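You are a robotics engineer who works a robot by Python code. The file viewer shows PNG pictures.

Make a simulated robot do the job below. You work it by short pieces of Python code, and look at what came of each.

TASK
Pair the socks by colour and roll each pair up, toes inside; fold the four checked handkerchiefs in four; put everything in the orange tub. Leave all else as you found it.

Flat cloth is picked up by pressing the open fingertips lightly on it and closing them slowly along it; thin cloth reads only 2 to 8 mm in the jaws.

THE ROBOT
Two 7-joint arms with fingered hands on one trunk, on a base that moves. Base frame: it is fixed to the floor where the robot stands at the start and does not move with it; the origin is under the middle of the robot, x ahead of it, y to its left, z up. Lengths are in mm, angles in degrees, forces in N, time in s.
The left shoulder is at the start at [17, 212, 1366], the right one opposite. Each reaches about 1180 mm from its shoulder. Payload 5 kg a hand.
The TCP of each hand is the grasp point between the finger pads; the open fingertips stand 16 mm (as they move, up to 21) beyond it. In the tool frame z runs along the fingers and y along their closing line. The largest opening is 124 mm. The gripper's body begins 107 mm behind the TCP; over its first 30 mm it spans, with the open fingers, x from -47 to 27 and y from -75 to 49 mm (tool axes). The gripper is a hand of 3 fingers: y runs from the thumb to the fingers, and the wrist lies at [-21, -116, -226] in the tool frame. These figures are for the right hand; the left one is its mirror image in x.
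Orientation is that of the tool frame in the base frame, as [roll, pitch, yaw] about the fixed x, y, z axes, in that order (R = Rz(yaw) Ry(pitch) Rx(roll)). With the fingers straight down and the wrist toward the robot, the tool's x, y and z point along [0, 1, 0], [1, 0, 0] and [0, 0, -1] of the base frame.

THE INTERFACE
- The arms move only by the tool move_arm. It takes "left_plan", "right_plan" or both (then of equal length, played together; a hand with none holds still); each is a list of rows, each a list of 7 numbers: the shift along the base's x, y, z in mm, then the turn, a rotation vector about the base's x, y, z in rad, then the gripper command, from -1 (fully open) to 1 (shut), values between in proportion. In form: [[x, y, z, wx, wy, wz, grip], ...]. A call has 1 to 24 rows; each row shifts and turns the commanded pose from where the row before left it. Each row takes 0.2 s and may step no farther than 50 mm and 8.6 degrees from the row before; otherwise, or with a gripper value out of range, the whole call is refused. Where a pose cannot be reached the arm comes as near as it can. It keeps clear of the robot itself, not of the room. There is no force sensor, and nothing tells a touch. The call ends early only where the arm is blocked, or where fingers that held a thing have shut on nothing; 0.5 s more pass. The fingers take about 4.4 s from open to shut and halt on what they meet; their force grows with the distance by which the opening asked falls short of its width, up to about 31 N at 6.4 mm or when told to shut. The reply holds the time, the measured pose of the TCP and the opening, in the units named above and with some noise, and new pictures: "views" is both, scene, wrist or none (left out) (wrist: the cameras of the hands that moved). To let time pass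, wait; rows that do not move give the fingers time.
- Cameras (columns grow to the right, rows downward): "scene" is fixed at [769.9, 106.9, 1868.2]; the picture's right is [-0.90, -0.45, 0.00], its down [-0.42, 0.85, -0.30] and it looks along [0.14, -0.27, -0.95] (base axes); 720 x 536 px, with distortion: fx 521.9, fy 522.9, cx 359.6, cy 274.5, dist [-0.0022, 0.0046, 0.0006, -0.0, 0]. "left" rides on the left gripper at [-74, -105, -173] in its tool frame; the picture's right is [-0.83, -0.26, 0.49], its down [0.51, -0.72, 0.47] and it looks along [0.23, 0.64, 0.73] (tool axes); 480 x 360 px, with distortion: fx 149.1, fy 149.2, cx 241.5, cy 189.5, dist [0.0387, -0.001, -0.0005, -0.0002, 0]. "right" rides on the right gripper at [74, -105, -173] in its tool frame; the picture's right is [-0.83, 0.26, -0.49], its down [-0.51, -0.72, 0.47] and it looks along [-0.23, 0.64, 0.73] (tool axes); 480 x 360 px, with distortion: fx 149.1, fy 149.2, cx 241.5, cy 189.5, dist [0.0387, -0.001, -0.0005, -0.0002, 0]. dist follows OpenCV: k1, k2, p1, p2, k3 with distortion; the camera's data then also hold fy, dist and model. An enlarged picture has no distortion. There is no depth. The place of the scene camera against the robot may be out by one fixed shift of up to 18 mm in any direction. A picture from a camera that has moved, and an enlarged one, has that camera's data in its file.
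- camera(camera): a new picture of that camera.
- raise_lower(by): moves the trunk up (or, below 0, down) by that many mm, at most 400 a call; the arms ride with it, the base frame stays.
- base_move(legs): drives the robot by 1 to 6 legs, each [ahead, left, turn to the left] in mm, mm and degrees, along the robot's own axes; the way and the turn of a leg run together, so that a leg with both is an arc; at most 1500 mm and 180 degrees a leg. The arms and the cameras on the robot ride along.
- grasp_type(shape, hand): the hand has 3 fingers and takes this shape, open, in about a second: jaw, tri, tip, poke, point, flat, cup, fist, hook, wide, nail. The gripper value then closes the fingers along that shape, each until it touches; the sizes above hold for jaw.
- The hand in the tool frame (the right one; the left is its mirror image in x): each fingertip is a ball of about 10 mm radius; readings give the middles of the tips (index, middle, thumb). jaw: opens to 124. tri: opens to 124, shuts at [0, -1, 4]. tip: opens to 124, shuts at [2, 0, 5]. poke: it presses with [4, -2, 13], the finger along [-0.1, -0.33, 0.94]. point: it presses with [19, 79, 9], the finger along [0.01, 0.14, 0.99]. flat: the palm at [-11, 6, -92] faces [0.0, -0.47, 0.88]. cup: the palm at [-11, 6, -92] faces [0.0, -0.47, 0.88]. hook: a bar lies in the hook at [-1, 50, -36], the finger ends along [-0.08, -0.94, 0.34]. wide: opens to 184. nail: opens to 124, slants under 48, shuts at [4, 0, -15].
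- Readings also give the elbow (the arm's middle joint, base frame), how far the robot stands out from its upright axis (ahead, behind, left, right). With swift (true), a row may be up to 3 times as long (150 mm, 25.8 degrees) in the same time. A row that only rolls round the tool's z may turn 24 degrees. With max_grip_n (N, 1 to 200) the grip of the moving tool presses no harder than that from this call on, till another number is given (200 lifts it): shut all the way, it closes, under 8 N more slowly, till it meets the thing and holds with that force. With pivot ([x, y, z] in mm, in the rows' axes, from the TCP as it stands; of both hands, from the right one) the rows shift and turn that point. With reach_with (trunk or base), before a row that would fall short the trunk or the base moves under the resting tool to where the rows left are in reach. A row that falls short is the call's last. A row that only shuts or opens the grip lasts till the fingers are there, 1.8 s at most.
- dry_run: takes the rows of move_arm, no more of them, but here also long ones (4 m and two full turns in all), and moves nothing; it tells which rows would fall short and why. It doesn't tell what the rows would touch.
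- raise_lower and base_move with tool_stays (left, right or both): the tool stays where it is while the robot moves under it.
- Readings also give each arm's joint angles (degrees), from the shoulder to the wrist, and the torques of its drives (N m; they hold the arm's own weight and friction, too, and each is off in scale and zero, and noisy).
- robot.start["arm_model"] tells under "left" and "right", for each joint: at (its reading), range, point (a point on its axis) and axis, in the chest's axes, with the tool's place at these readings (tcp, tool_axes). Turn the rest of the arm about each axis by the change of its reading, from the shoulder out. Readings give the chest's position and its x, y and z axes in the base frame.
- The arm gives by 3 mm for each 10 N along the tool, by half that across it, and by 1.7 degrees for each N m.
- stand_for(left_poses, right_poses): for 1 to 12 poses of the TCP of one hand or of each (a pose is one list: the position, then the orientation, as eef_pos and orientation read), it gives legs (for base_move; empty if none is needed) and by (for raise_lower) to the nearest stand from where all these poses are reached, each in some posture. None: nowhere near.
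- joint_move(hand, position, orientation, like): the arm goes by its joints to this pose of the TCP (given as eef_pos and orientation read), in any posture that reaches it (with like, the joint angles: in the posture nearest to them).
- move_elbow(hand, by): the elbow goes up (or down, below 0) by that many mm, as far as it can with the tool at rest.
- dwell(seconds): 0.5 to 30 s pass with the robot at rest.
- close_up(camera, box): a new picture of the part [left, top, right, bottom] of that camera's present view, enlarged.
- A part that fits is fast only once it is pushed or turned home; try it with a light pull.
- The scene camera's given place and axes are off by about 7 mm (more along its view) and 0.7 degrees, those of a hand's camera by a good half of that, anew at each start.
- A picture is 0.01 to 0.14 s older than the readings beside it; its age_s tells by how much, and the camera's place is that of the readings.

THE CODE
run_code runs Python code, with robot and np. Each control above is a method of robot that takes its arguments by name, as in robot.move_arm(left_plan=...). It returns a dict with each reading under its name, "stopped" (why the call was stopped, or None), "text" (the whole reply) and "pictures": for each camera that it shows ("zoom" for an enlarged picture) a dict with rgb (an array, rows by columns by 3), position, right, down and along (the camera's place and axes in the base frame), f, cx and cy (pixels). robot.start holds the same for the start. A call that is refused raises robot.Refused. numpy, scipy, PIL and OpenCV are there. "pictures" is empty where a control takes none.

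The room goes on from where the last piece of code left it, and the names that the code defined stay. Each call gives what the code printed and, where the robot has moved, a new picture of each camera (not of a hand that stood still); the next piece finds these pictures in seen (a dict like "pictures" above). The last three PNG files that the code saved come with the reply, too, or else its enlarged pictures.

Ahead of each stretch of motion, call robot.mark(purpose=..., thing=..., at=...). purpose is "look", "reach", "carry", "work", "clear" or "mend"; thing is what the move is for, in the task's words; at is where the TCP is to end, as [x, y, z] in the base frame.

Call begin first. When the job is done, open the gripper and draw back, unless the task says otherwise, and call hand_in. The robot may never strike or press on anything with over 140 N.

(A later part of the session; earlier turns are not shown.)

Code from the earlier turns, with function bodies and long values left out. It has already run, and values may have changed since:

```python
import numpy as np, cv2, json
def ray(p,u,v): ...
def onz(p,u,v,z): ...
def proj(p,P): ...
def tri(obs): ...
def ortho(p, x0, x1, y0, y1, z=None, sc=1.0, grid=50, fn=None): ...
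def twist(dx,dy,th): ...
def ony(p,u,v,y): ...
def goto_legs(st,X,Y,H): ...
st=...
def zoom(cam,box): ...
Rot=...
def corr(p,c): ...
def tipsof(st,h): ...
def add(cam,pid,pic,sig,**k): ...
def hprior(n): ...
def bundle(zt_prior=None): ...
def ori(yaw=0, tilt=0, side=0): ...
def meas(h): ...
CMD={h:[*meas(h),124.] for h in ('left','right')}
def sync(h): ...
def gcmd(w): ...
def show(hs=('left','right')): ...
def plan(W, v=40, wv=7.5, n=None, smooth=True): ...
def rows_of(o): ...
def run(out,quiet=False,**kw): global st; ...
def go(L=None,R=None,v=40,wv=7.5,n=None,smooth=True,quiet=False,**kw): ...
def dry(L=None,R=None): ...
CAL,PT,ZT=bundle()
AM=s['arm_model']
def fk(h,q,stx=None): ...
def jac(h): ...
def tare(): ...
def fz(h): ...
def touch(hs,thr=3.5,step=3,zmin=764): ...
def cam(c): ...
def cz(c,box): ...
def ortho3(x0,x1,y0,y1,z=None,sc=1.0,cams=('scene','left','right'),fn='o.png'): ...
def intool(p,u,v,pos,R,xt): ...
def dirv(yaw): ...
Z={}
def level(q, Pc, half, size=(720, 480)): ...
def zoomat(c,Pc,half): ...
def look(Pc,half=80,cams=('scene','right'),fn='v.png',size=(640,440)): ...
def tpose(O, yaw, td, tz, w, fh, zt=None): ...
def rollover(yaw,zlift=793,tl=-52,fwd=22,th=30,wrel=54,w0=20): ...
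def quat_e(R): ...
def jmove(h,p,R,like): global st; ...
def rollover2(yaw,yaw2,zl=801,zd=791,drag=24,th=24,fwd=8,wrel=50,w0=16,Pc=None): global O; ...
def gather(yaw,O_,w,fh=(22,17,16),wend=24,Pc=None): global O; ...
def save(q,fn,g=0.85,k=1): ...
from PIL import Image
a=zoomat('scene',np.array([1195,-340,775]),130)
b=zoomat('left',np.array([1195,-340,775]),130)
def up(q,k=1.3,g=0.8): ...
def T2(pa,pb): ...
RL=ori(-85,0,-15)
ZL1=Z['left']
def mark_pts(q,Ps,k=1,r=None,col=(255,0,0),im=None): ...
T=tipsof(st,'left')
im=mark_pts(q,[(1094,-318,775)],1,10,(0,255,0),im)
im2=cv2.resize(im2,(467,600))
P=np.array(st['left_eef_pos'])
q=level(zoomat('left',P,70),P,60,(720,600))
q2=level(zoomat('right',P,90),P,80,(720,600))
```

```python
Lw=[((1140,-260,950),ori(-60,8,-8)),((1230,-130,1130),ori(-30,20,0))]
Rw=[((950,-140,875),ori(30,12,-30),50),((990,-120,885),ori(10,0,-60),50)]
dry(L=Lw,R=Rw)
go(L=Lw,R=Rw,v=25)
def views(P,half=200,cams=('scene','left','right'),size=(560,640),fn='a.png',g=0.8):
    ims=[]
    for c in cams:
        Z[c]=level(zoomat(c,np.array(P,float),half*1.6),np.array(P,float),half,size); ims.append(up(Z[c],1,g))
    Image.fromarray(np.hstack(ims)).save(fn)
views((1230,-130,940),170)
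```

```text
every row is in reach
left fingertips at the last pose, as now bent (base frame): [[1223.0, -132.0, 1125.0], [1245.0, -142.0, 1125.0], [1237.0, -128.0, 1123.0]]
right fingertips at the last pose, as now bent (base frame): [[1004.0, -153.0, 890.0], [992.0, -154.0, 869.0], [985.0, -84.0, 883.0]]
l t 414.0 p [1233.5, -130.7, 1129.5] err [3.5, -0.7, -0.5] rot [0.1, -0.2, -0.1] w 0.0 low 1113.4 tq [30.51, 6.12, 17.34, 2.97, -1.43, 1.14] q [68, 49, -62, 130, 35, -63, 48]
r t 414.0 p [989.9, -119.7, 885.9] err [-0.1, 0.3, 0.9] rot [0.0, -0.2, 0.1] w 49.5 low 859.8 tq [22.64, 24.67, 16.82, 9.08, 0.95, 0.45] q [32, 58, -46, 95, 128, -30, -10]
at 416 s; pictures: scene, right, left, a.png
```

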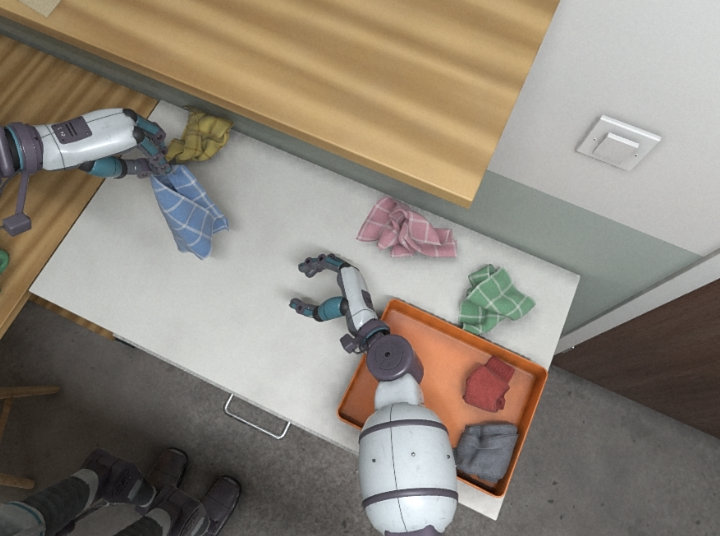

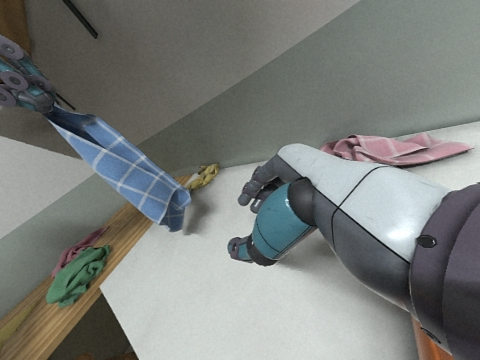

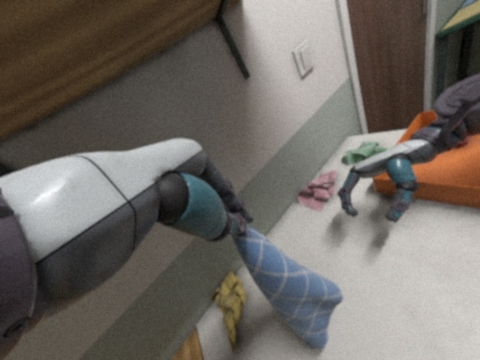

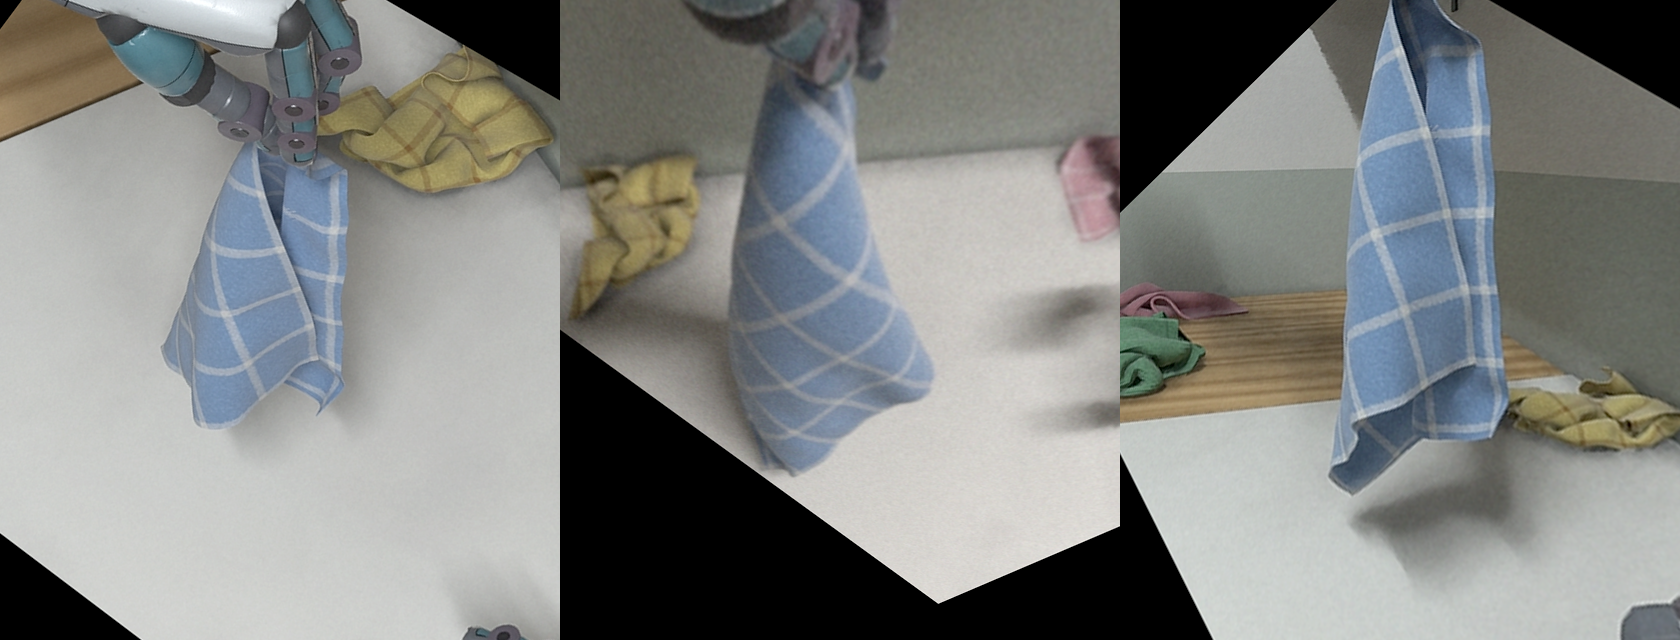

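```python
print('A',tri([(Z['scene'],320,362),(Z['right'],353,362)]))
print('C',tri([(Z['scene'],318,415),(Z['right'],373,438)]))
print('B',tri([(Z['scene'],345,172),(Z['right'],358,42)]))
print('D',tri([(Z['scene'],163,347),(Z['right'],210,472)]))
views((1215,-150,860),75,cams=('scene','right'),size=(760,760))
```

```text
A (array([1199.4, -154.3,  920.2]), [np.float64(11.2), np.float64(11.2)])
C (array([1181.8, -153. ,  881. ]), [np.float64(18.6), np.float64(18.6)])
B (array([1215.4, -165.6, 1095.7]), [np.float64(4.0), np.float64(4.0)])
D (array([1319.4,  -90.2,  796.7]), [np.float64(6.3), np.float64(6.3)])
at 420 s; pictures: a.png
```

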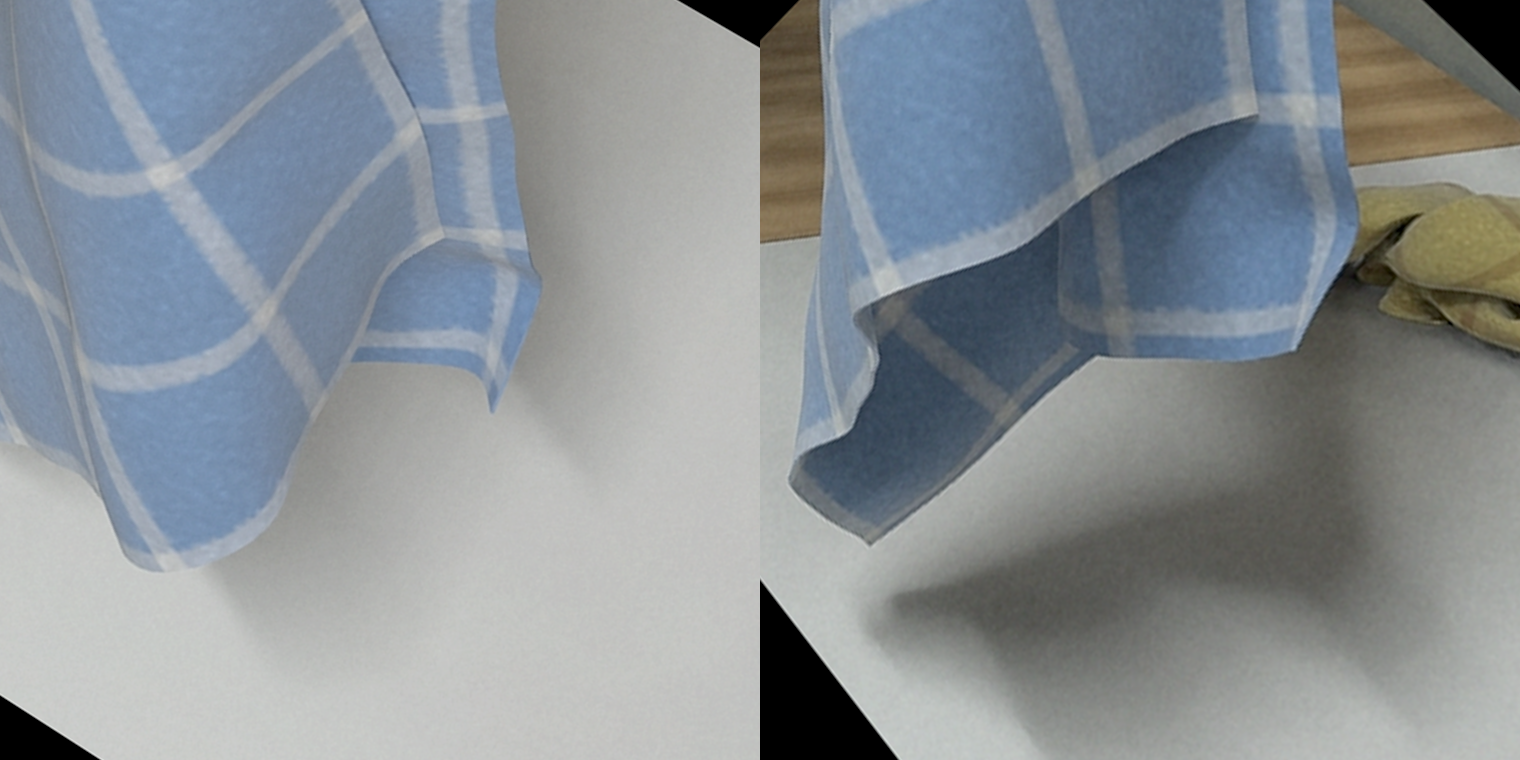

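```python
def T(ps,pr,c1='scene',c2='right',off=760): return tri([(Z[c1],*ps),(Z[c2],pr[0]-off,pr[1])])
print('A',T((443,237),(1257,115)))
print('A1',T((318,395),(1085,180)))
print('Aup',T((410,130),(1232,-60)))
print('C',T((493,414),(1297,350)))
print('Cx',T((496,360),(1305,318)))
print('Cup',T((487,238),(1305,110)))
old=dict(Z)
views((1215,-150,860),75,cams=('scene','right'),size=(760,760))
for c in ('scene','right'):
    g=lambda q:cv2.cvtColor(q['rgb'],cv2.COLOR_RGB2GRAY)
    fl=cv2.calcOpticalFlowFarneback(g(old[c]),g(Z[c]),None,.5,4,31,3,7,1.5,0)
    print(c,np.median(fl[100:300,200:500].reshape(-1,2),0))
```

```text
A (array([1210.2, -166.3,  914.1]), [np.float64(4.8), np.float64(4.8)])
A1 (array([1194.8, -129.4,  910.7]), [np.float64(3.8), np.float64(3.8)])
Aup (array([1218.1, -163.6,  945.3]), [np.float64(4.9), np.float64(4.9)])
C (array([1189.6, -166.9,  874.8]), [np.float64(5.4), np.float64(5.4)])
Cx (array([1198.7, -172.4,  876.7]), [np.float64(5.1), np.float64(5.1)])
Cup (array([1204.7, -173.2,  916.1]), [np.float64(5.2), np.float64(5.2)])
scene [-0.00382507  0.01174331]
right [ 0.00533059 -0.00456702]
at 420 s; pictures: a.png
```

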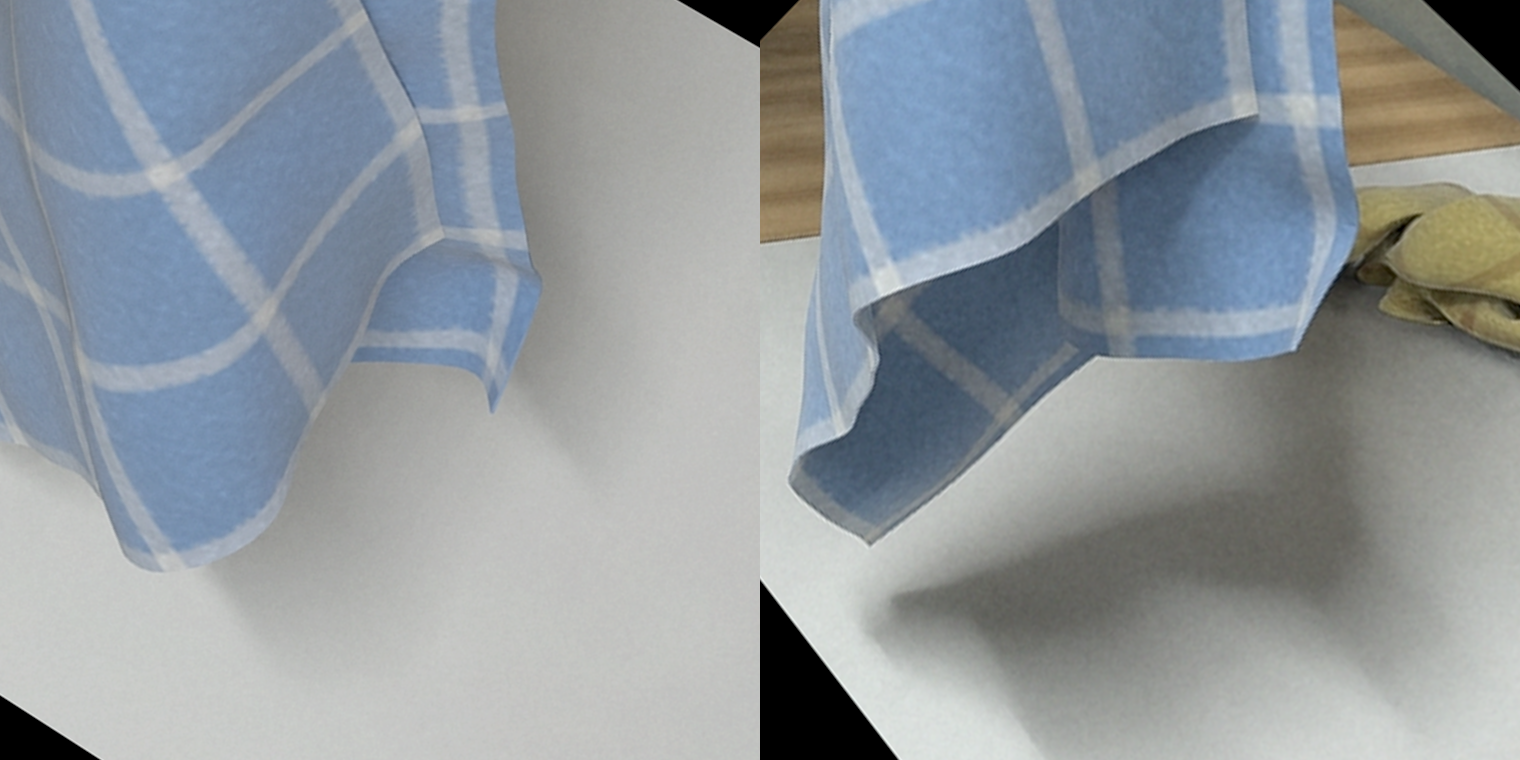

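```python
pl=cam('left'); pr=cam('right'); ps=cam('scene')
Image.fromarray(np.hstack([up(pl,2,0.6),up(pr,2,0.6)])).save('a.png')
# back lower edge of the shelf meets the wall
for uv in [(5,138),(100,86),(200,29),(238,8)]:
    print('L',uv,ony(pl,*uv,-415).round())
print('bracket end',ony(pl,247,77,-415).round())
for z in (1330,1360,1400,1440):
    print(z,[onz(ps,*uv,z).round() for uv in [(470,200),(0,14),(558,0)]])
```

```text
L (5, 138) [1402. -415. 1415.]
L (100, 86) [1224. -415. 1415.]
L (200, 29) [ 953. -415. 1409.]
L (238, 8) [ 821. -415. 1402.]
bracket end [ 891. -415. 1269.]
1330 [array([ 773., -184., 1330.]), array([1399., -165., 1330.]), array([ 778., -494., 1330.])]
1360 [array([ 773., -168., 1360.]), array([1363., -149., 1360.]), array([ 778., -460., 1360.])]
1400 [array([ 773., -146., 1400.]), array([1315., -129., 1400.]), array([ 778., -414., 1400.])]
1440 [array([ 773., -124., 1440.]), array([1267., -109., 1440.]), array([ 777., -368., 1440.])]
at 420 s; pictures: a.png
```

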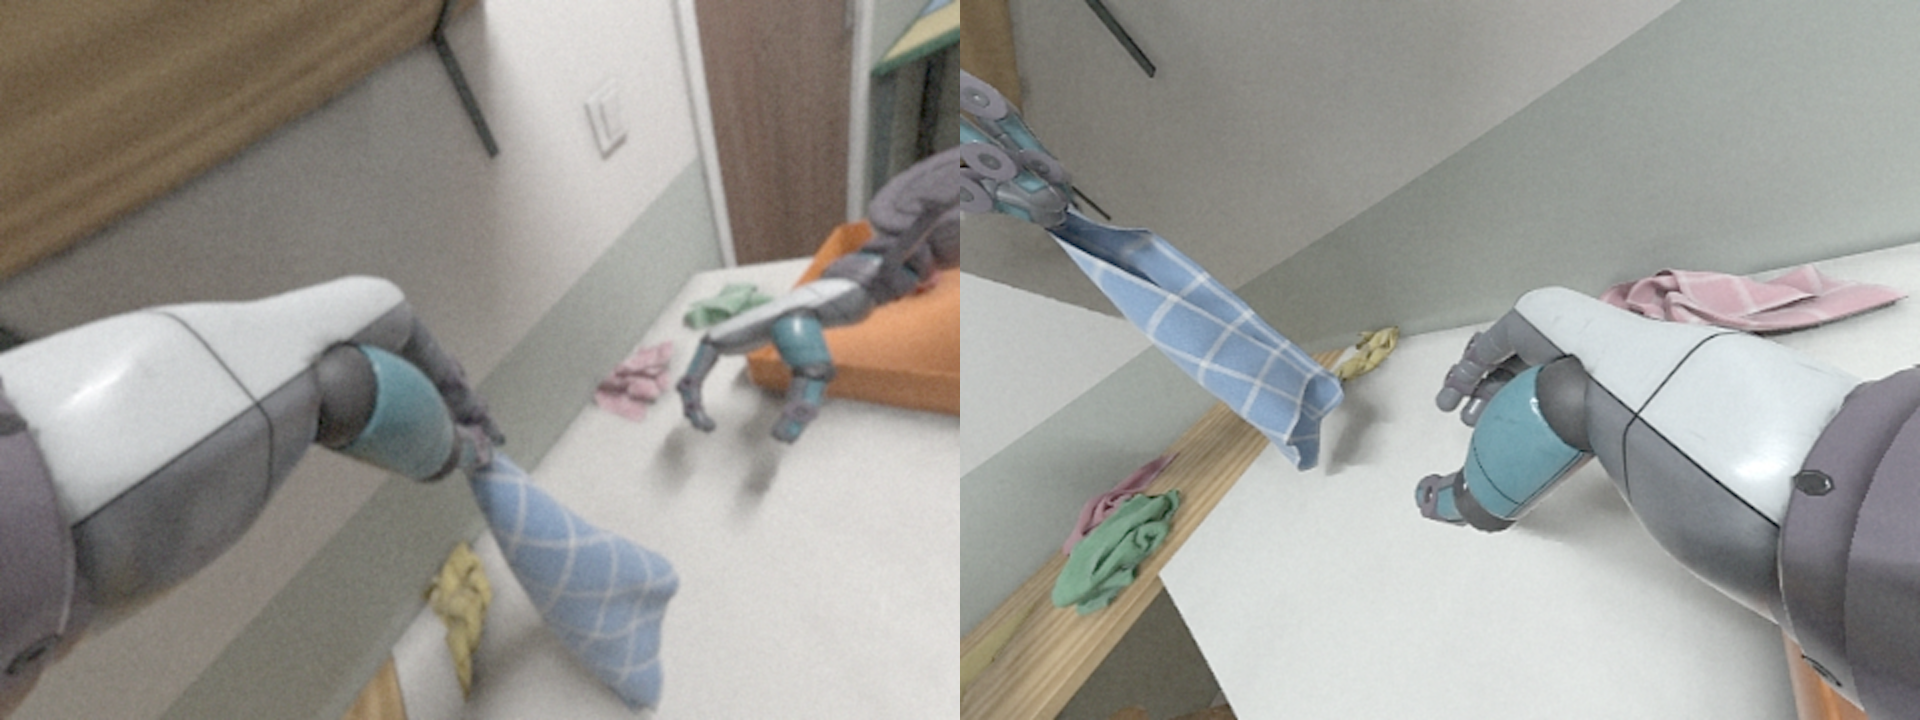

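```python
robot.mark(purpose='reach',thing='blue handkerchief, second corner',at=[1194,-79,880])
Lw=[((1230,-100,1125),ori(-105,20,0))]
Rw=[((1115,-70,905),ori(-8,0,-62),44)]
dry(L=Lw,R=Rw)
go(L=Lw,R=Rw,n=[14])
st=robot.dwell(seconds=2)
views((1185,-80,885),75,cams=('scene','right','left'),size=(620,700))
```

```text
every row is in reach
left fingertips at the last pose, as now bent (base frame): [[1229.0, -91.0, 1120.0], [1226.0, -115.0, 1120.0], [1237.0, -103.0, 1118.0]]
right fingertips at the last pose, as now bent (base frame): [[1118.0, -106.0, 911.0], [1107.0, -103.0, 888.0], [1122.0, -35.0, 903.0]]
l t 423.6 p [1232.8, -101.4, 1123.4] err [2.8, -1.4, -1.6] rot [-0.1, -0.1, 0.0] w 0.0 low 1107.5 tq [38.44, 5.15, 19.34, 3.66, 1.16, 0.64] q [74, 45, -63, 101, 121, -68, -59]
r t 423.6 p [1114.5, -69.3, 905.1] err [-0.5, 0.7, 0.1] rot [0.0, -0.0, 0.1] w 44.8 low 878.5 tq [24.52, 12.85, 14.47, 7.77, -0.67, 0.56] q [68, 61, -103, 117, 135, 24, 1]
at 426 s; pictures: scene, right, left, a.png
```

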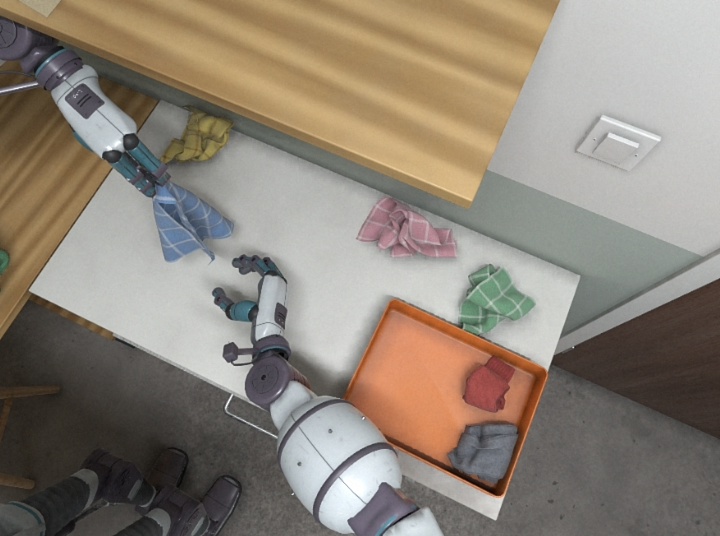

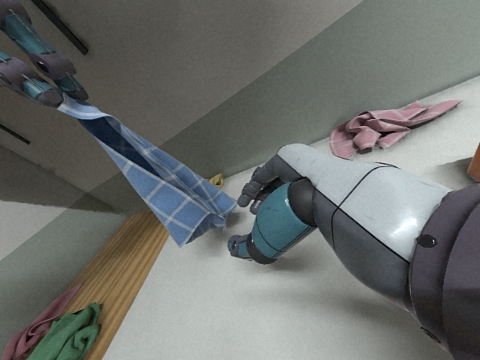

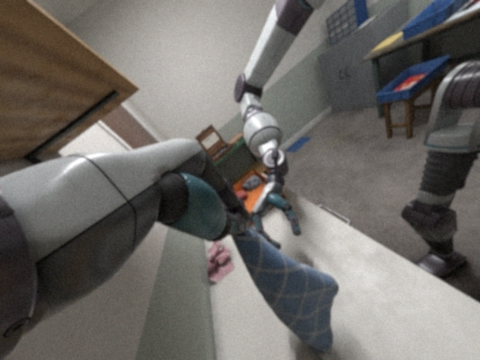

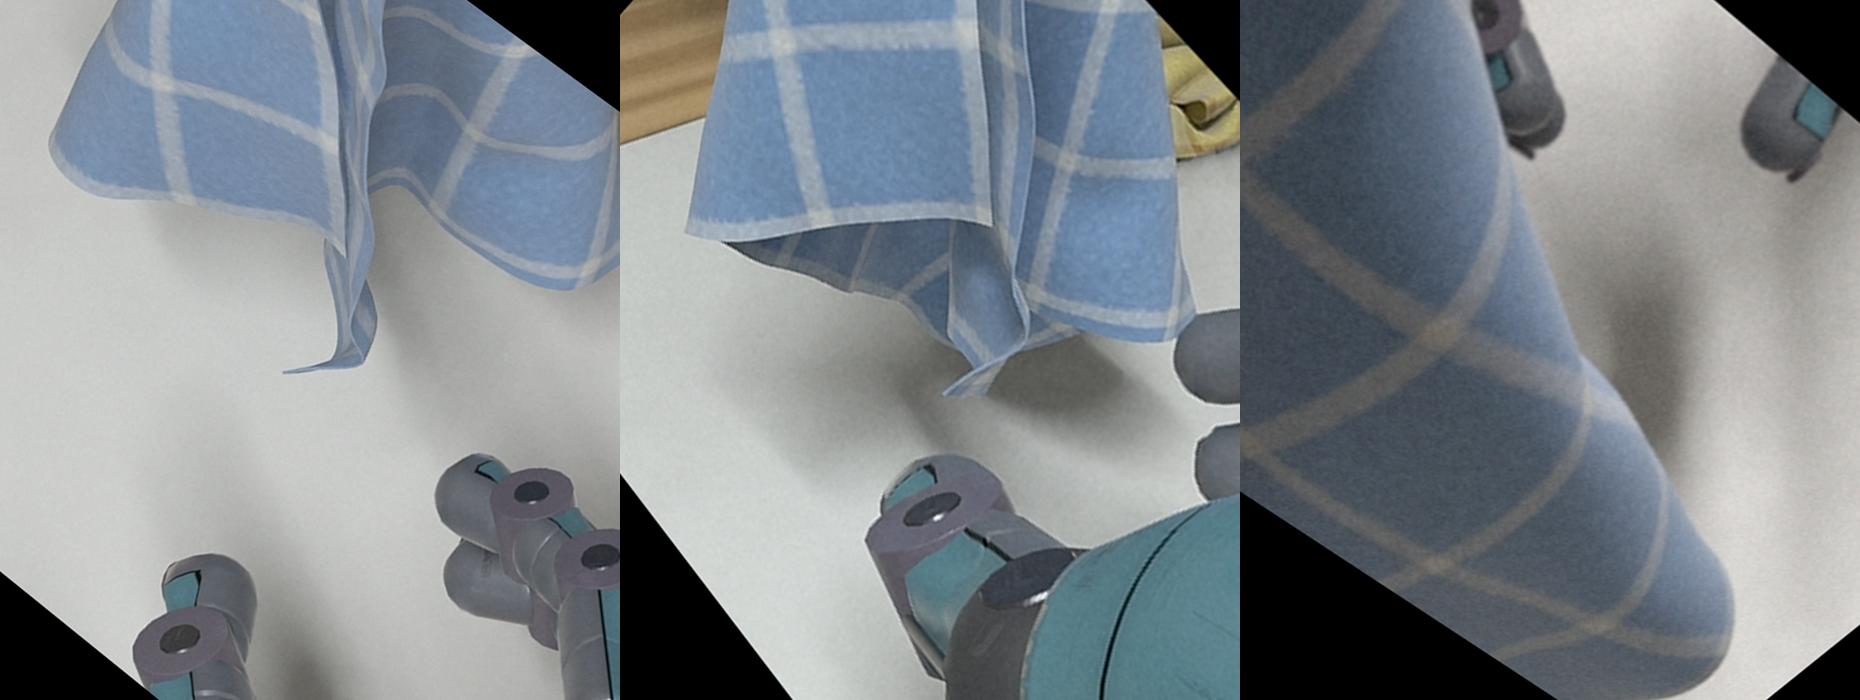

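```python
o=620
print('C',T((283,373),(944,393),off=o))
print('bend edge',T((366,355),(1027,343),off=o))
print('A',T((343,252),(993,225),off=o))
print('bot1',T((325,245),(950,332),off=o))
print('idx',T((478,495),(1222,357),off=o),'mid',T((484,575),(1238,460),off=o),'thumb',T((210,597),(943,500),off=o))
Tp=tipsof(st,'right'); print(Tp.round(1)); print(proj(Z['scene'],Tp).round(),(proj(Z['right'],Tp)+[o,0]).round())
print(st['right_elbow'],st['left_elbow'])
```

```text
C (array([1181.5,  -75.9,  877.4]), [np.float64(4.7), np.float64(4.7)])
bend edge (array([1171.8,  -93.3,  891. ]), [np.float64(4.7), np.float64(4.7)])
A (array([1188.7,  -95.1,  914.4]), [np.float64(5.1), np.float64(5.1)])
bot1 (array([1214.4, -102.5,  864.2]), [np.float64(5.5), np.float64(5.5)])
idx (array([1117.3,  -95.1,  920.5]), [np.float64(3.6), np.float64(3.6)]) mid (array([1105.1,  -90.8,  904.8]), [np.float64(2.7), np.float64(2.7)]) thumb (array([1120.7,  -30.2,  917.5]), [np.float64(3.4), np.float64(3.4)])
[[1118.2 -101.6  909.6]
 [1106.6 -100.8  888.8]
 [1122.6  -36.7  903.4]]
[[511. 510.]
 [525. 588.]
 [247. 609.]] [[1216.  376.]
 [1241.  485.]
 [ 947.  529.]]
[583.1, 248.0, 1216.0] [1721.0, 134.1, 1221.1]
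at 426 s; pictures: none, as the robot has not moved
```

```python
ds=np.array([37,13]); dr=np.array([0,21])
def Tc(ps,pr,off=620): return T(np.array(ps)+ds,np.array(pr)+dr,off=off)
for n_,p1,p2 in [('C',(283,373),(944,393)),('bend',(366,355),(1027,343)),('A',(343,252),(993,225)),('bot1',(325,245),(950,332)),('idx',(478,495),(1222,357))]:
    print(n_,Tc(p1,p2))
print(CAL)
# raw (uncorrected) right camera against the fingertips
zr=zoom('right',[200,150,320,270]); im=mark_pts(zr,Tp,1.5,9); im=mark_pts(corr(zr,CAL['right']),Tp,1.5,9,(0,255,0),im)
Image.fromarray(im).save('a.png')
```

```text
C (array([1183.4,  -82.5,  864.5]), [np.float64(0.6), np.float64(0.6)])
bend (array([1173.6, -100.5,  878.5]), [np.float64(0.8), np.float64(0.8)])
A (array([1189.7, -101.4,  904.4]), [np.float64(1.1), np.float64(1.1)])
bot1 (array([1216.8, -109.7,  850.6]), [np.float64(1.3), np.float64(1.3)])
idx (array([1118.2, -103. ,  908.8]), [np.float64(0.5), np.float64(0.5)])
{'scene': array([-0.34140179, -1.63918479, 17.66308593,  0.29351735,  0.43518611,
        0.48988168]), 'left': array([ 1.38647912, -1.80262709,  1.36008003,  0.27078331, -0.2928275 ,
       -0.2621158 ]), 'right': array([-1.90028392, -2.22489344, -3.96644497,  0.18171368, -0.22274442,
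       -0.05607942])}
at 426 s; pictures: a.png
```

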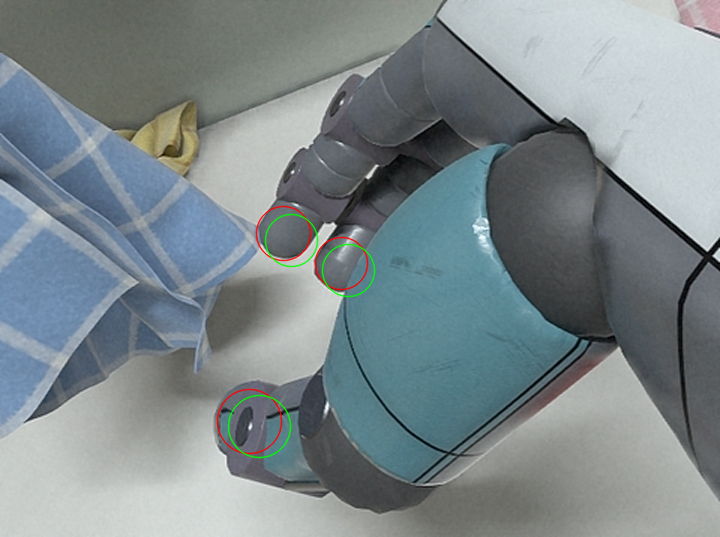

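```python
go(R=[((1155,-90,890),ori(-12,0,-62),46),((1189,-98,880),)],v=[16,10])
views((1189,-98,880),60,cams=('scene','right'),size=(700,600))
```

```text
r t 428.2 p [1188.1, -97.4, 879.7] err [-0.9, 0.6, -0.3] rot [-0.1, 0.0, 0.1] w 46.1 low 853.2 tq [28.36, 8.85, 14.74, 8.17, -0.78, 0.58] q [68, 50, -105, 113, 144, 34, -4]
at 429 s; pictures: scene, right, a.png
```

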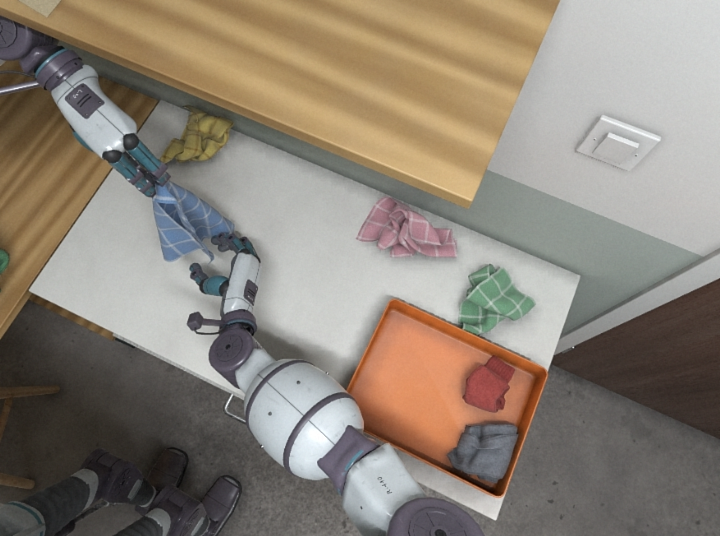

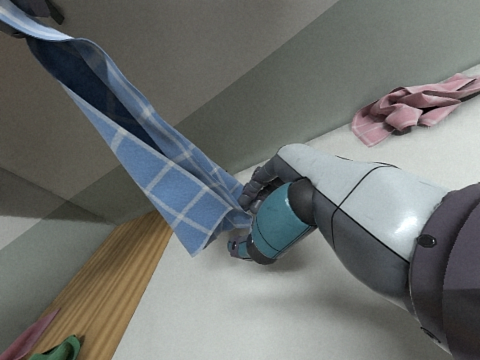

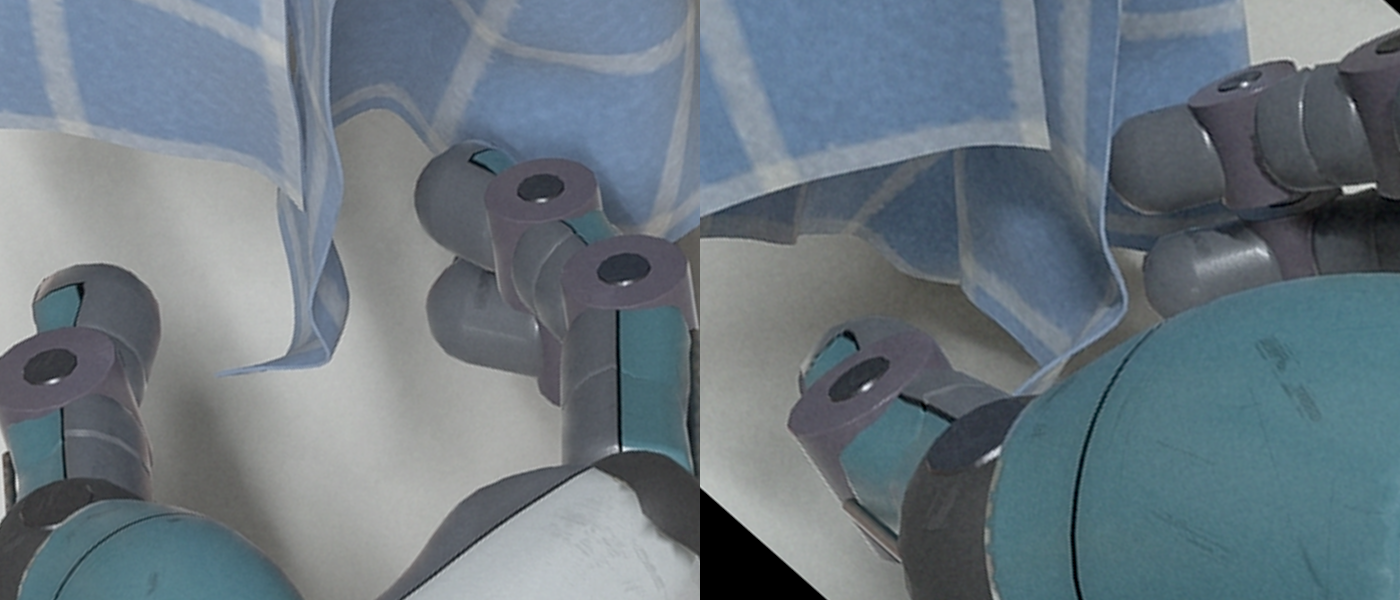

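```python
go(R=[((1188,-102,879),None,0),(None,None,0)],n=[9,2],max_grip_n=16)
print(st['right_fingertips'])
views((1189,-98,880),60,cams=('scene','right'),size=(700,600))
```

```text
r t 434.8 p [1187.6, -101.3, 878.7] err [-0.4, 0.7, -0.3] rot [-0.1, 0.0, 0.1] w 0.0 low 852.3 tq [28.23, 10.14, 15.29, 8.65, -0.77, 0.45] q [68, 50, -104, 112, 144, 34, -4]
[[7.6, 10.2, 3.8], [-16.4, 3.7, 4.0], [0.0, -7.6, 2.6]]
at 436 s; pictures: scene, right, a.png
```

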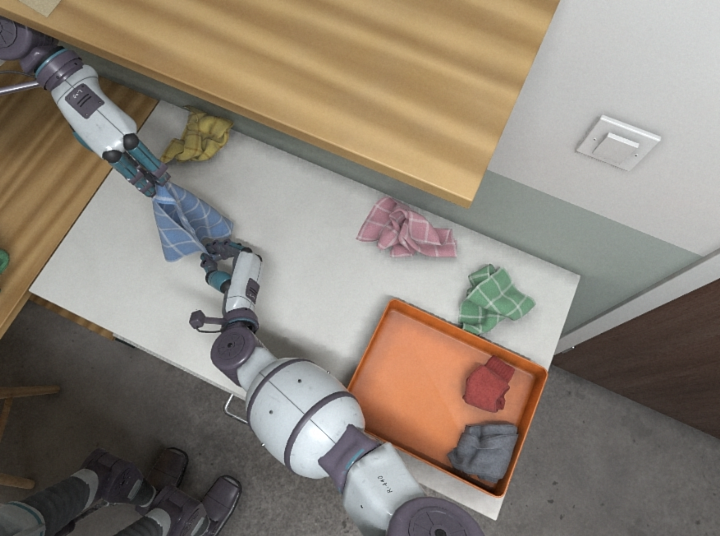

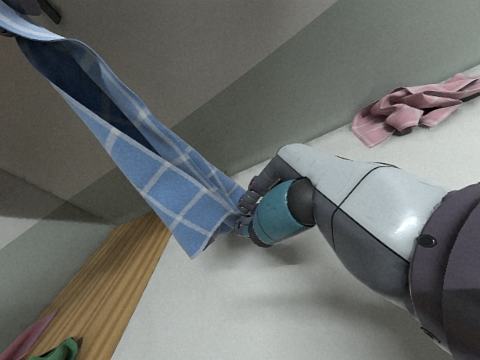

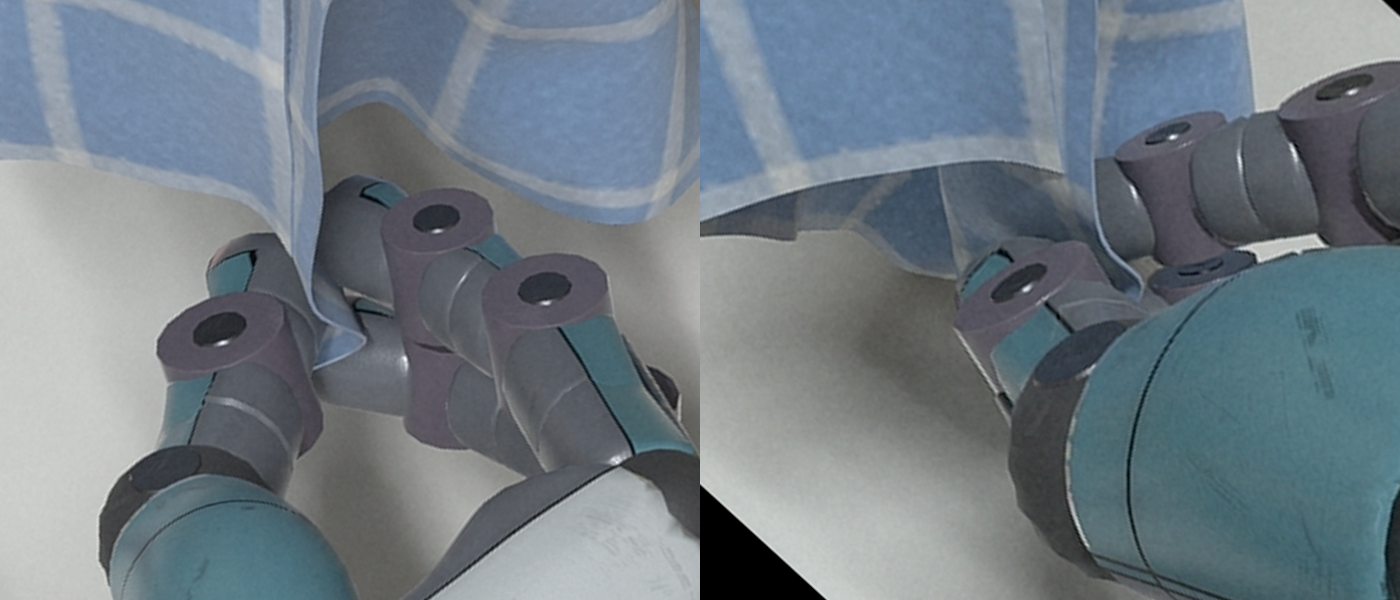

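```python
from scipy.optimize import least_squares
def ikstep(h,q,p,R,W=None):
    q=np.array(q,float)
    for it in range(30):
        t,Rt,ax,pt=fk(h,q)
        e=np.r_[(np.array(p)-t)/300,Rot.from_matrix(R.as_matrix()@Rt.T).as_rotvec()]
        if np.linalg.norm(e)<1e-4: break
        J=np.vstack([np.cross(ax,t-pt).T/300,ax.T])
        q+=np.degrees(J.T@np.linalg.solve(J@J.T+1e-4*np.eye(6),e))
    return q,np.linalg.norm(e)
JK=[k for k in st if 'joint' in k]; print(JK)
def predict(h,ws,q=None,every=None):
    o=plan({h:ws},15,4)[h]; q=st[h+'_joint angles'] if q is None else q
    Q=[]
    for P,R in zip(o[0],o[1]): q,e=ikstep(h,q,P,R); Q.append(q.copy())
    Q=np.array(Q)
    for i in np.linspace(0,len(Q)-1,every or 4).astype(int): print(h,o[0][i].round(),Q[i].round(),'elbow',fk(h,Q[i])[3][3].round())
    return Q
JA=[k for k in JK if 'torq' not in k]; print(JA)
```

```text
['left_joint angles', 'left_joint torques', 'right_joint angles', 'right_joint torques', "right joints allow a turn about the tool's z of"]
['left_joint angles', 'right_joint angles', "right joints allow a turn about the tool's z of"]
at 436 s; pictures: none, as the robot has not moved
```

```python
Rw=[((1110,-100,990),ori(-5,8,-45)),((1150,-100,1120),ori(0,20,-25))]
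Lw=[((1315,-100,1060),ori(-55,15,15)),((1270,-100,930),ori(0,0,50))]
predict('right',Rw); predict('left',Lw);
def family(h,p,R,q0,n=14,step=8):
    q,e=ikstep(h,q0,p,R); out=[]
    for sgn in (1,-1):
        qq=q.copy(); prev=None
        for i in range(n):
            t,Rt,ax,pt=fk(h,qq); J=np.vstack([np.cross(ax,t-pt).T/300,ax.T]); nv=np.linalg.svd(J)[2][-1]
            if prev is None: nv=nv*np.sign(nv[2])*sgn
            elif nv@prev<0: nv=-nv
            prev=nv; qq,e=ikstep(h,qq+nv*step*2,p,R); out.append((sgn*(i+1),qq.copy(),fk(h,qq)[3][3]))
    for k,qq,el in sorted(out,key=lambda a:a[0])[::2]: print(k,qq.round(),el.round())
family('right',Rw[-1][0],Rw[-1][1],predict('right',Rw,every=1)[-1])
```

```text
right [1188. -102.  879.] [  68.   50. -105.  112.  144.   34.   -4.] elbow [ 641.  187. 1177.]
right [1124. -100.  943.] [  83.   58. -113.  121.  157.   32.  -20.] elbow [ 595.  201. 1268.]
right [1112. -100. 1027.] [ 103.   59. -124.  130.  175.   39.  -40.] elbow [ 590.  191. 1358.]
right [1150. -100. 1120.] [ 118.   50. -126.  137.  191.   56.  -53.] elbow [ 636.  144. 1442.]
left [1230. -100. 1125.] [ 74.  44. -63. 101. 121. -68. -59.] elbow [1720.  133. 1221.]
left [1308. -100. 1079.] [ 70.  59. -66. 111. 110. -47. -30.] elbow [1802.  226. 1240.]
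left [1313. -100. 1017.] [ 65.  64. -73. 115.  90. -27.  11.] elbow [1822.  264. 1235.]
left [1270. -100.  930.] [ 40.  56. -58. 116.  40. -26.  79.] elbow [1786.  305. 1121.]
right [1188. -102.  879.] [  68.   50. -105.  112.  144.   34.   -4.] elbow [ 641.  187. 1177.]
-14 [ 131.  -61. -218.  137.  161.   80.   91.] [1393.  238. 1469.]
-12 [ 144.  -48. -200.  137.  160.   75.   75.] [1329.  203. 1570.]
-10 [ 150.  -29. -187.  137.  160.   68.   55.] [1212.  164. 1661.]
-8 [ 150.   -9. -177.  137.  163.   61.   33.] [1065.  133. 1702.]
-6 [ 148.    9. -167.  137.  169.   56.   10.] [ 917.  117. 1689.]
-4 [ 142.   26. -157.  137.  177.   54.  -13.] [ 788.  115. 1630.]
-2 [ 132.   40. -143.  137.  185.   54.  -35.] [ 693.  126. 1540.]
1 [ 109.   53. -116.  137.  193.   58.  -61.] [ 620.  154. 1396.]
3 [ 90.  56. -95. 137. 196.  61. -74.] [ 606.  174. 1309.]
5 [ 71.  55. -73. 137. 199.  64. -87.] [ 611.  197. 1224.]
7 [  52.   49.  -52.  137.  200.   69. -101.] [ 640.  225. 1132.]
9 [  37.   38.  -34.  137.  200.   75. -118.] [ 707.  261. 1031.]
11 [  28.   21.  -20.  137.  198.   81. -137.] [825. 299. 945.]
13 [  23.    1.   -9.  137.  194.   87. -158.] [978. 329. 906.]
at 436 s; pictures: none, as the robot has not moved
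```

```python
pT=np.array([1140,-120,1120]); RT=ori(0,15,-10)
qT,e=ikstep('right',[35,35,-30,130,10,-70,80],pT,RT); print(qT.round(),e,fk('right',qT)[3][3].round())
q0=np.array(st['right_joint angles'])
for s_ in np.linspace(0,1,9):
    t,Rt,ax,pt=fk('right',q0+(qT-q0)*s_); print(t.round(),Rt[:,2].round(2),Rt[:,1].round(2))
family('right',pT,RT,qT,n=6)
```

```text
[ 51.  36. -44. 133.  20. -92.  62.] 2.8187026245994286e-05 [ 721.  184. 1079.]
[1188. -101.  879.] [ 0.86 -0.18 -0.47] [-0.21 -0.98  0.  ]
[1272.  -51.  960.] [ 0.94  0.07 -0.34] [ 0.11 -0.99  0.08]
[1319.    8. 1013.] [ 0.89  0.31 -0.34] [ 0.38 -0.91  0.17]
[1335.   52. 1035.] [ 0.77  0.45 -0.45] [ 0.58 -0.78  0.21]
[1331.   64. 1037.] [ 0.63  0.46 -0.63] [ 0.69 -0.69  0.2 ]
[1311.   41. 1034.] [ 0.5   0.35 -0.79] [ 0.7  -0.7   0.14]
[1275.  -10. 1043.] [ 0.39  0.16 -0.91] [ 0.6  -0.79  0.12]
[1218.  -71. 1072.] [ 0.28 -0.06 -0.96] [ 0.36 -0.92  0.16]
[1140. -120. 1120.] [ 0.17 -0.25 -0.95] [-0.   -0.97  0.26]
-6 [ 105.   48. -105.  133.   30.  -72.  102.] [ 651.  120. 1386.]
-4 [ 86.  49. -84. 133.  29. -79.  90.] [ 645.  134. 1286.]
-2 [ 67.  45. -63. 133.  26. -85.  77.] [ 666.  155. 1184.]
1 [ 44.  30. -36. 133.  17. -95.  53.] [ 766.  202. 1029.]
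3 [ 35.  14. -23. 133.   8. -99.  34.] [885. 241. 953.]
5 [  29.   -5.  -12.  133.   -3. -100.   13.] [1030.  279.  926.]
at 436 s; pictures: none, as the robot has not moved
```

```python
def predict2(h,start,q,ws,every=4,pr=True):
    sv=list(CMD[h]); CMD[h]=[np.array(start[0],float),start[1],0.]
    o=plan({h:ws},15,4)[h]; CMD[h]=sv; Q=[]
    for P,R in zip(o[0],o[1]): q,e=ikstep(h,q,P,R); Q.append(q.copy())
    Q=np.array(Q)
    if pr:
        for i in np.linspace(0,len(Q)-1,every).astype(int): print(h,o[0][i].round(),Q[i].round(),'elbow',fk(h,Q[i])[3][3].round())
    return Q
predict2('right',((990,-120,885),ori(10,0,-60)),[32,58,-46,95,128,-30,-10],[((1115,-70,905),ori(-8,0,-62))]); print('actual [68, 61, -103, 117, 135, 24, 1]')
predict2('right',((680,-20,880),ori(-70,15)),[5,20,8,120,-27,-93,61],[((820,-60,920),ori(-10,20)),((930,-150,860),ori(50,25))]); print('actual [31, 60, -43, 99, 108, -25, -56]')
predict2('left',((1075,-312,830),RL),[73,14,-82,62,82,-42,-50],[((1140,-260,950),ori(-60,8,-8)),((1230,-130,1130),ori(-30,20,0))]); print('actual [68, 49, -62, 130, 35, -63, 48]')
for yaw in (10,25,40):
  for tl in (-15,0,15):
    for sd in (-40,-20):
        Q=predict2('right',(CMD['right'][0],CMD['right'][1]),st['right_joint angles'],[((1110,-130,900),ori(yaw,tl,sd)),((1140,-120,1120),RT)],pr=False)
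        print(yaw,tl,sd,'j5',Q[:,4].min().round(),Q[:,4].max().round(),'j2max',Q[:,1].max().round(),'end',Q[-1].round())
```

```text
right [ 990. -120.  885.] [ 32.  58. -47.  95. 127. -29. -10.] elbow [ 591.  340. 1119.]
right [1028. -105.  891.] [ 33.  60. -53. 103. 122. -17.  -0.] elbow [ 583.  343. 1131.]
right [1065.  -90.  897.] [ 51.  64. -80. 109. 112.   3.  17.] elbow [ 570.  300. 1186.]
right [1115.  -70.  905.] [  70.   61. -106.  117.  134.   25.    3.] elbow [ 584.  241. 1222.]
actual [68, 61, -103, 117, 135, 24, 1]
right [680. -20. 880.] [  5.  20.   8. 120. -27. -93.  61.] elbow [819. 474. 915.]
right [771. -41. 915.] [ -4.  30.   4. 130.  -8. -74.  48.] elbow [743. 532. 956.]
right [857. -81. 913.] [ -4.  50.  -4. 124.  22. -42.  30.] elbow [ 618.  504. 1058.]
right [ 930. -150.  860.] [ 36.  63. -51.  99. 114. -21. -60.] elbow [ 572.  336. 1156.]
actual [31, 60, -43, 99, 108, -25, -56]
left [1075. -312.  830.] [ 73.  14. -82.  62.  82. -42. -50.] elbow [1489.   44. 1153.]
left [1128. -272.  927.] [ 75.  28. -80.  87.  64. -42.  -9.] elbow [1601.   68. 1180.]
left [1181. -210. 1030.] [ 72.  40. -71. 109.  46. -50.  24.] elbow [1687.  121. 1187.]
left [1230. -130. 1130.] [ 68.  48. -62. 130.  35. -64.  49.] elbow [1745.  170. 1197.]
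actual [68, 49, -62, 130, 35, -63, 48]
10 -15 -40 j5 144.0 200.0 j2max 52.0 end [ 148.   14. -157.  133.  200.   48.  -23.]
10 -15 -20 j5 144.0 203.0 j2max 51.0 end [ 145.   20. -153.  133.  203.   50.  -31.]
10 0 -40 j5 144.0 204.0 j2max 53.0 end [ 143.   24. -150.  133.  204.   52.  -36.]
10 0 -20 j5 144.0 207.0 j2max 51.0 end [ 138.   30. -143.  133.  207.   56.  -46.]
10 15 -40 j5 140.0 209.0 j2max 56.0 end [ 134.   35. -138.  133.  209.   58.  -52.]
10 15 -20 j5 144.0 210.0 j2max 52.0 end [ 128.   39. -131.  133.  210.   62.  -60.]
25 -15 -40 j5 144.0 192.0 j2max 52.0 end [ 152.    4. -164.  133.  192.   44.   -6.]
25 -15 -20 j5 144.0 199.0 j2max 51.0 end [ 149.   13. -158.  133.  199.   47.  -21.]
25 0 -40 j5 141.0 195.0 j2max 54.0 end [ 151.    7. -161.  133.  195.   45.  -12.]
25 0 -20 j5 144.0 203.0 j2max 51.0 end [ 145.   21. -152.  133.  203.   51.  -33.]
25 15 -40 j5 104.0 199.0 j2max 57.0 end [ 148.   14. -157.  133.  199.   47.  -22.]
25 15 -20 j5 144.0 208.0 j2max 53.0 end [ 137.   32. -142.  133.  208.   57.  -48.]
40 -15 -40 j5 136.0 183.0 j2max 52.0 end [ 155.   -8. -170.  133.  183.   43.   12.]
40 -15 -20 j5 144.0 194.0 j2max 51.0 end [ 151.    6. -162.  133.  194.   45.  -10.]
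40 0 -40 j5 30.0 144.0 j2max 57.0 end [ 95.  49. -94. 133.  30. -76.  95.]
40 0 -20 j5 144.0 198.0 j2max 52.0 end [ 149.   11. -159.  133.  198.   47.  -18.]
40 15 -40 j5 25.0 144.0 j2max 57.0 end [ 64.  44. -59. 133.  25. -86.  74.]
40 15 -20 j5 131.0 202.0 j2max 54.0 end [ 146.   19. -154.  133.  202.   49.  -29.]
at 436 s; pictures: none, as the robot has not moved
```

```python
RNG={h:np.array(AM[h]['range']) for h in ('left','right')}
def check(L=None,R=None,v=15,pr=True):
    W={h:w for h,w in (('left',L),('right',R)) if w}; o=plan(W,v,4); ok=True; out={}
    for h in o:
        q=st[h+'_joint angles']; Q=[];E=0
        for P,R_ in zip(o[h][0],o[h][1]): q,e=ikstep(h,q,P,R_); Q.append(q.copy()); E=max(E,e)
        Q=np.array(Q); mg=np.minimum(Q-RNG[h][:,0],RNG[h][:,1]-Q).min(0); out[h]=Q
        if pr: print(h[0],'end',Q[-1].round().astype(int).tolist(),'elbow',fk(h,Q[-1])[3][3].round().tolist(),'margin',mg.round().astype(int).tolist(),'j6',Q[:,5].min().round(),Q[:,5].max().round(),'step',np.abs(np.diff(Q,axis=0)).max().round(1),'err',round(E,4))
    if pr and len(o)==2:
        d=np.linalg.norm(o['left'][0]-o['right'][0],axis=1); print('dist',d.min().round(),d.max().round(),d[-1].round())
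    return out
for via in [ori(45,20,-45),ori(40,25,-45),ori(45,15,-50)]:
    Rw=[((1110,-125,910),via),((1140,-120,1120),RT)]
    Lw=[((1285,-100,1050),ori(-65,15,10)),((1262,-115,922),ori(-5,5,35))]
    check(L=Lw,R=Rw)
```

```text
l end [45, 53, -60, 117, 34, -38, 72] elbow [1768.0, 274.0, 1116.0] margin [96, 67, 74, 27, 43, 47, 100] j6 -68.0 -29.0 step 6.8 err 0.0
r end [57, 41, -52, 133, 23, -89, 68] elbow [693.0, 170.0, 1122.0] margin [100, 64, 42, 11, 20, 26, 104] j6 -89.0 34.0 step 22.2 err 0.0001
dist 167.0 250.0 233.0
l end [45, 53, -60, 117, 34, -38, 72] elbow [1768.0, 273.0, 1116.0] margin [96, 67, 74, 27, 43, 47, 100] j6 -68.0 -29.0 step 7.2 err 0.0
r end [78, 48, -75, 133, 28, -81, 85] elbow [651.0, 142.0, 1243.0] margin [78, 71, 20, 11, 20, 34, 87] j6 -81.0 36.0 step 32.7 err 0.0001
dist 166.0 250.0 233.0
l end [45, 53, -60, 117, 34, -38, 72] elbow [1768.0, 274.0, 1116.0] margin [96, 67, 74, 27, 43, 47, 100] j6 -68.0 -29.0 step 6.8 err 0.0
r end [57, 40, -51, 133, 23, -89, 68] elbow [697.0, 172.0, 1116.0] margin [98, 63, 42, 11, 20, 26, 104] j6 -89.0 34.0 step 25.4 err 0.0001
dist 167.0 250.0 233.0
at 436 s; pictures: none, as the robot has not moved
```

```python
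robot.mark(purpose='work',thing='blue handkerchief, spread it',at=[1140,-120,1120])
Rw=[((1115,-125,918),ori(47,18,-45)),((1140,-120,1120),RT)]
check(L=Lw,R=Rw)
go(L=Lw,R=Rw,v=22,wv=5.5)
views((1200,-120,960),170)
```

```text
l end [45, 53, -60, 117, 34, -38, 72] elbow [1768.0, 274.0, 1116.0] margin [96, 67, 74, 27, 43, 47, 100] j6 -68.0 -30.0 step 6.8 err 0.0
r end [59, 42, -53, 133, 23, -88, 70] elbow [688.0, 168.0, 1132.0] margin [102, 65, 42, 11, 20, 27, 102] j6 -88.0 34.0 step 23.2 err 0.0001
dist 164.0 250.0 233.0
l t 441.6 p [1266.1, -117.0, 922.2] err [4.1, -2.0, 0.2] rot [0.0, 0.2, -0.1] w 0.0 low 899.2 tq [23.84, 14.63, 15.33, 6.66, -0.91, 0.63] q [45, 53, -60, 117, 35, -38, 71]
r t 441.6 p [1140.5, -119.9, 1118.9] err [0.5, 0.1, -1.1] rot [-0.1, -0.2, -0.1] w 0.0 low 1103.3 tq [31.71, 9.46, 17.2, 6.08, -1.7, 1.01] q [59, 42, -54, 134, 23, -88, 71]
at 444 s; pictures: scene, right, left, a.png
```

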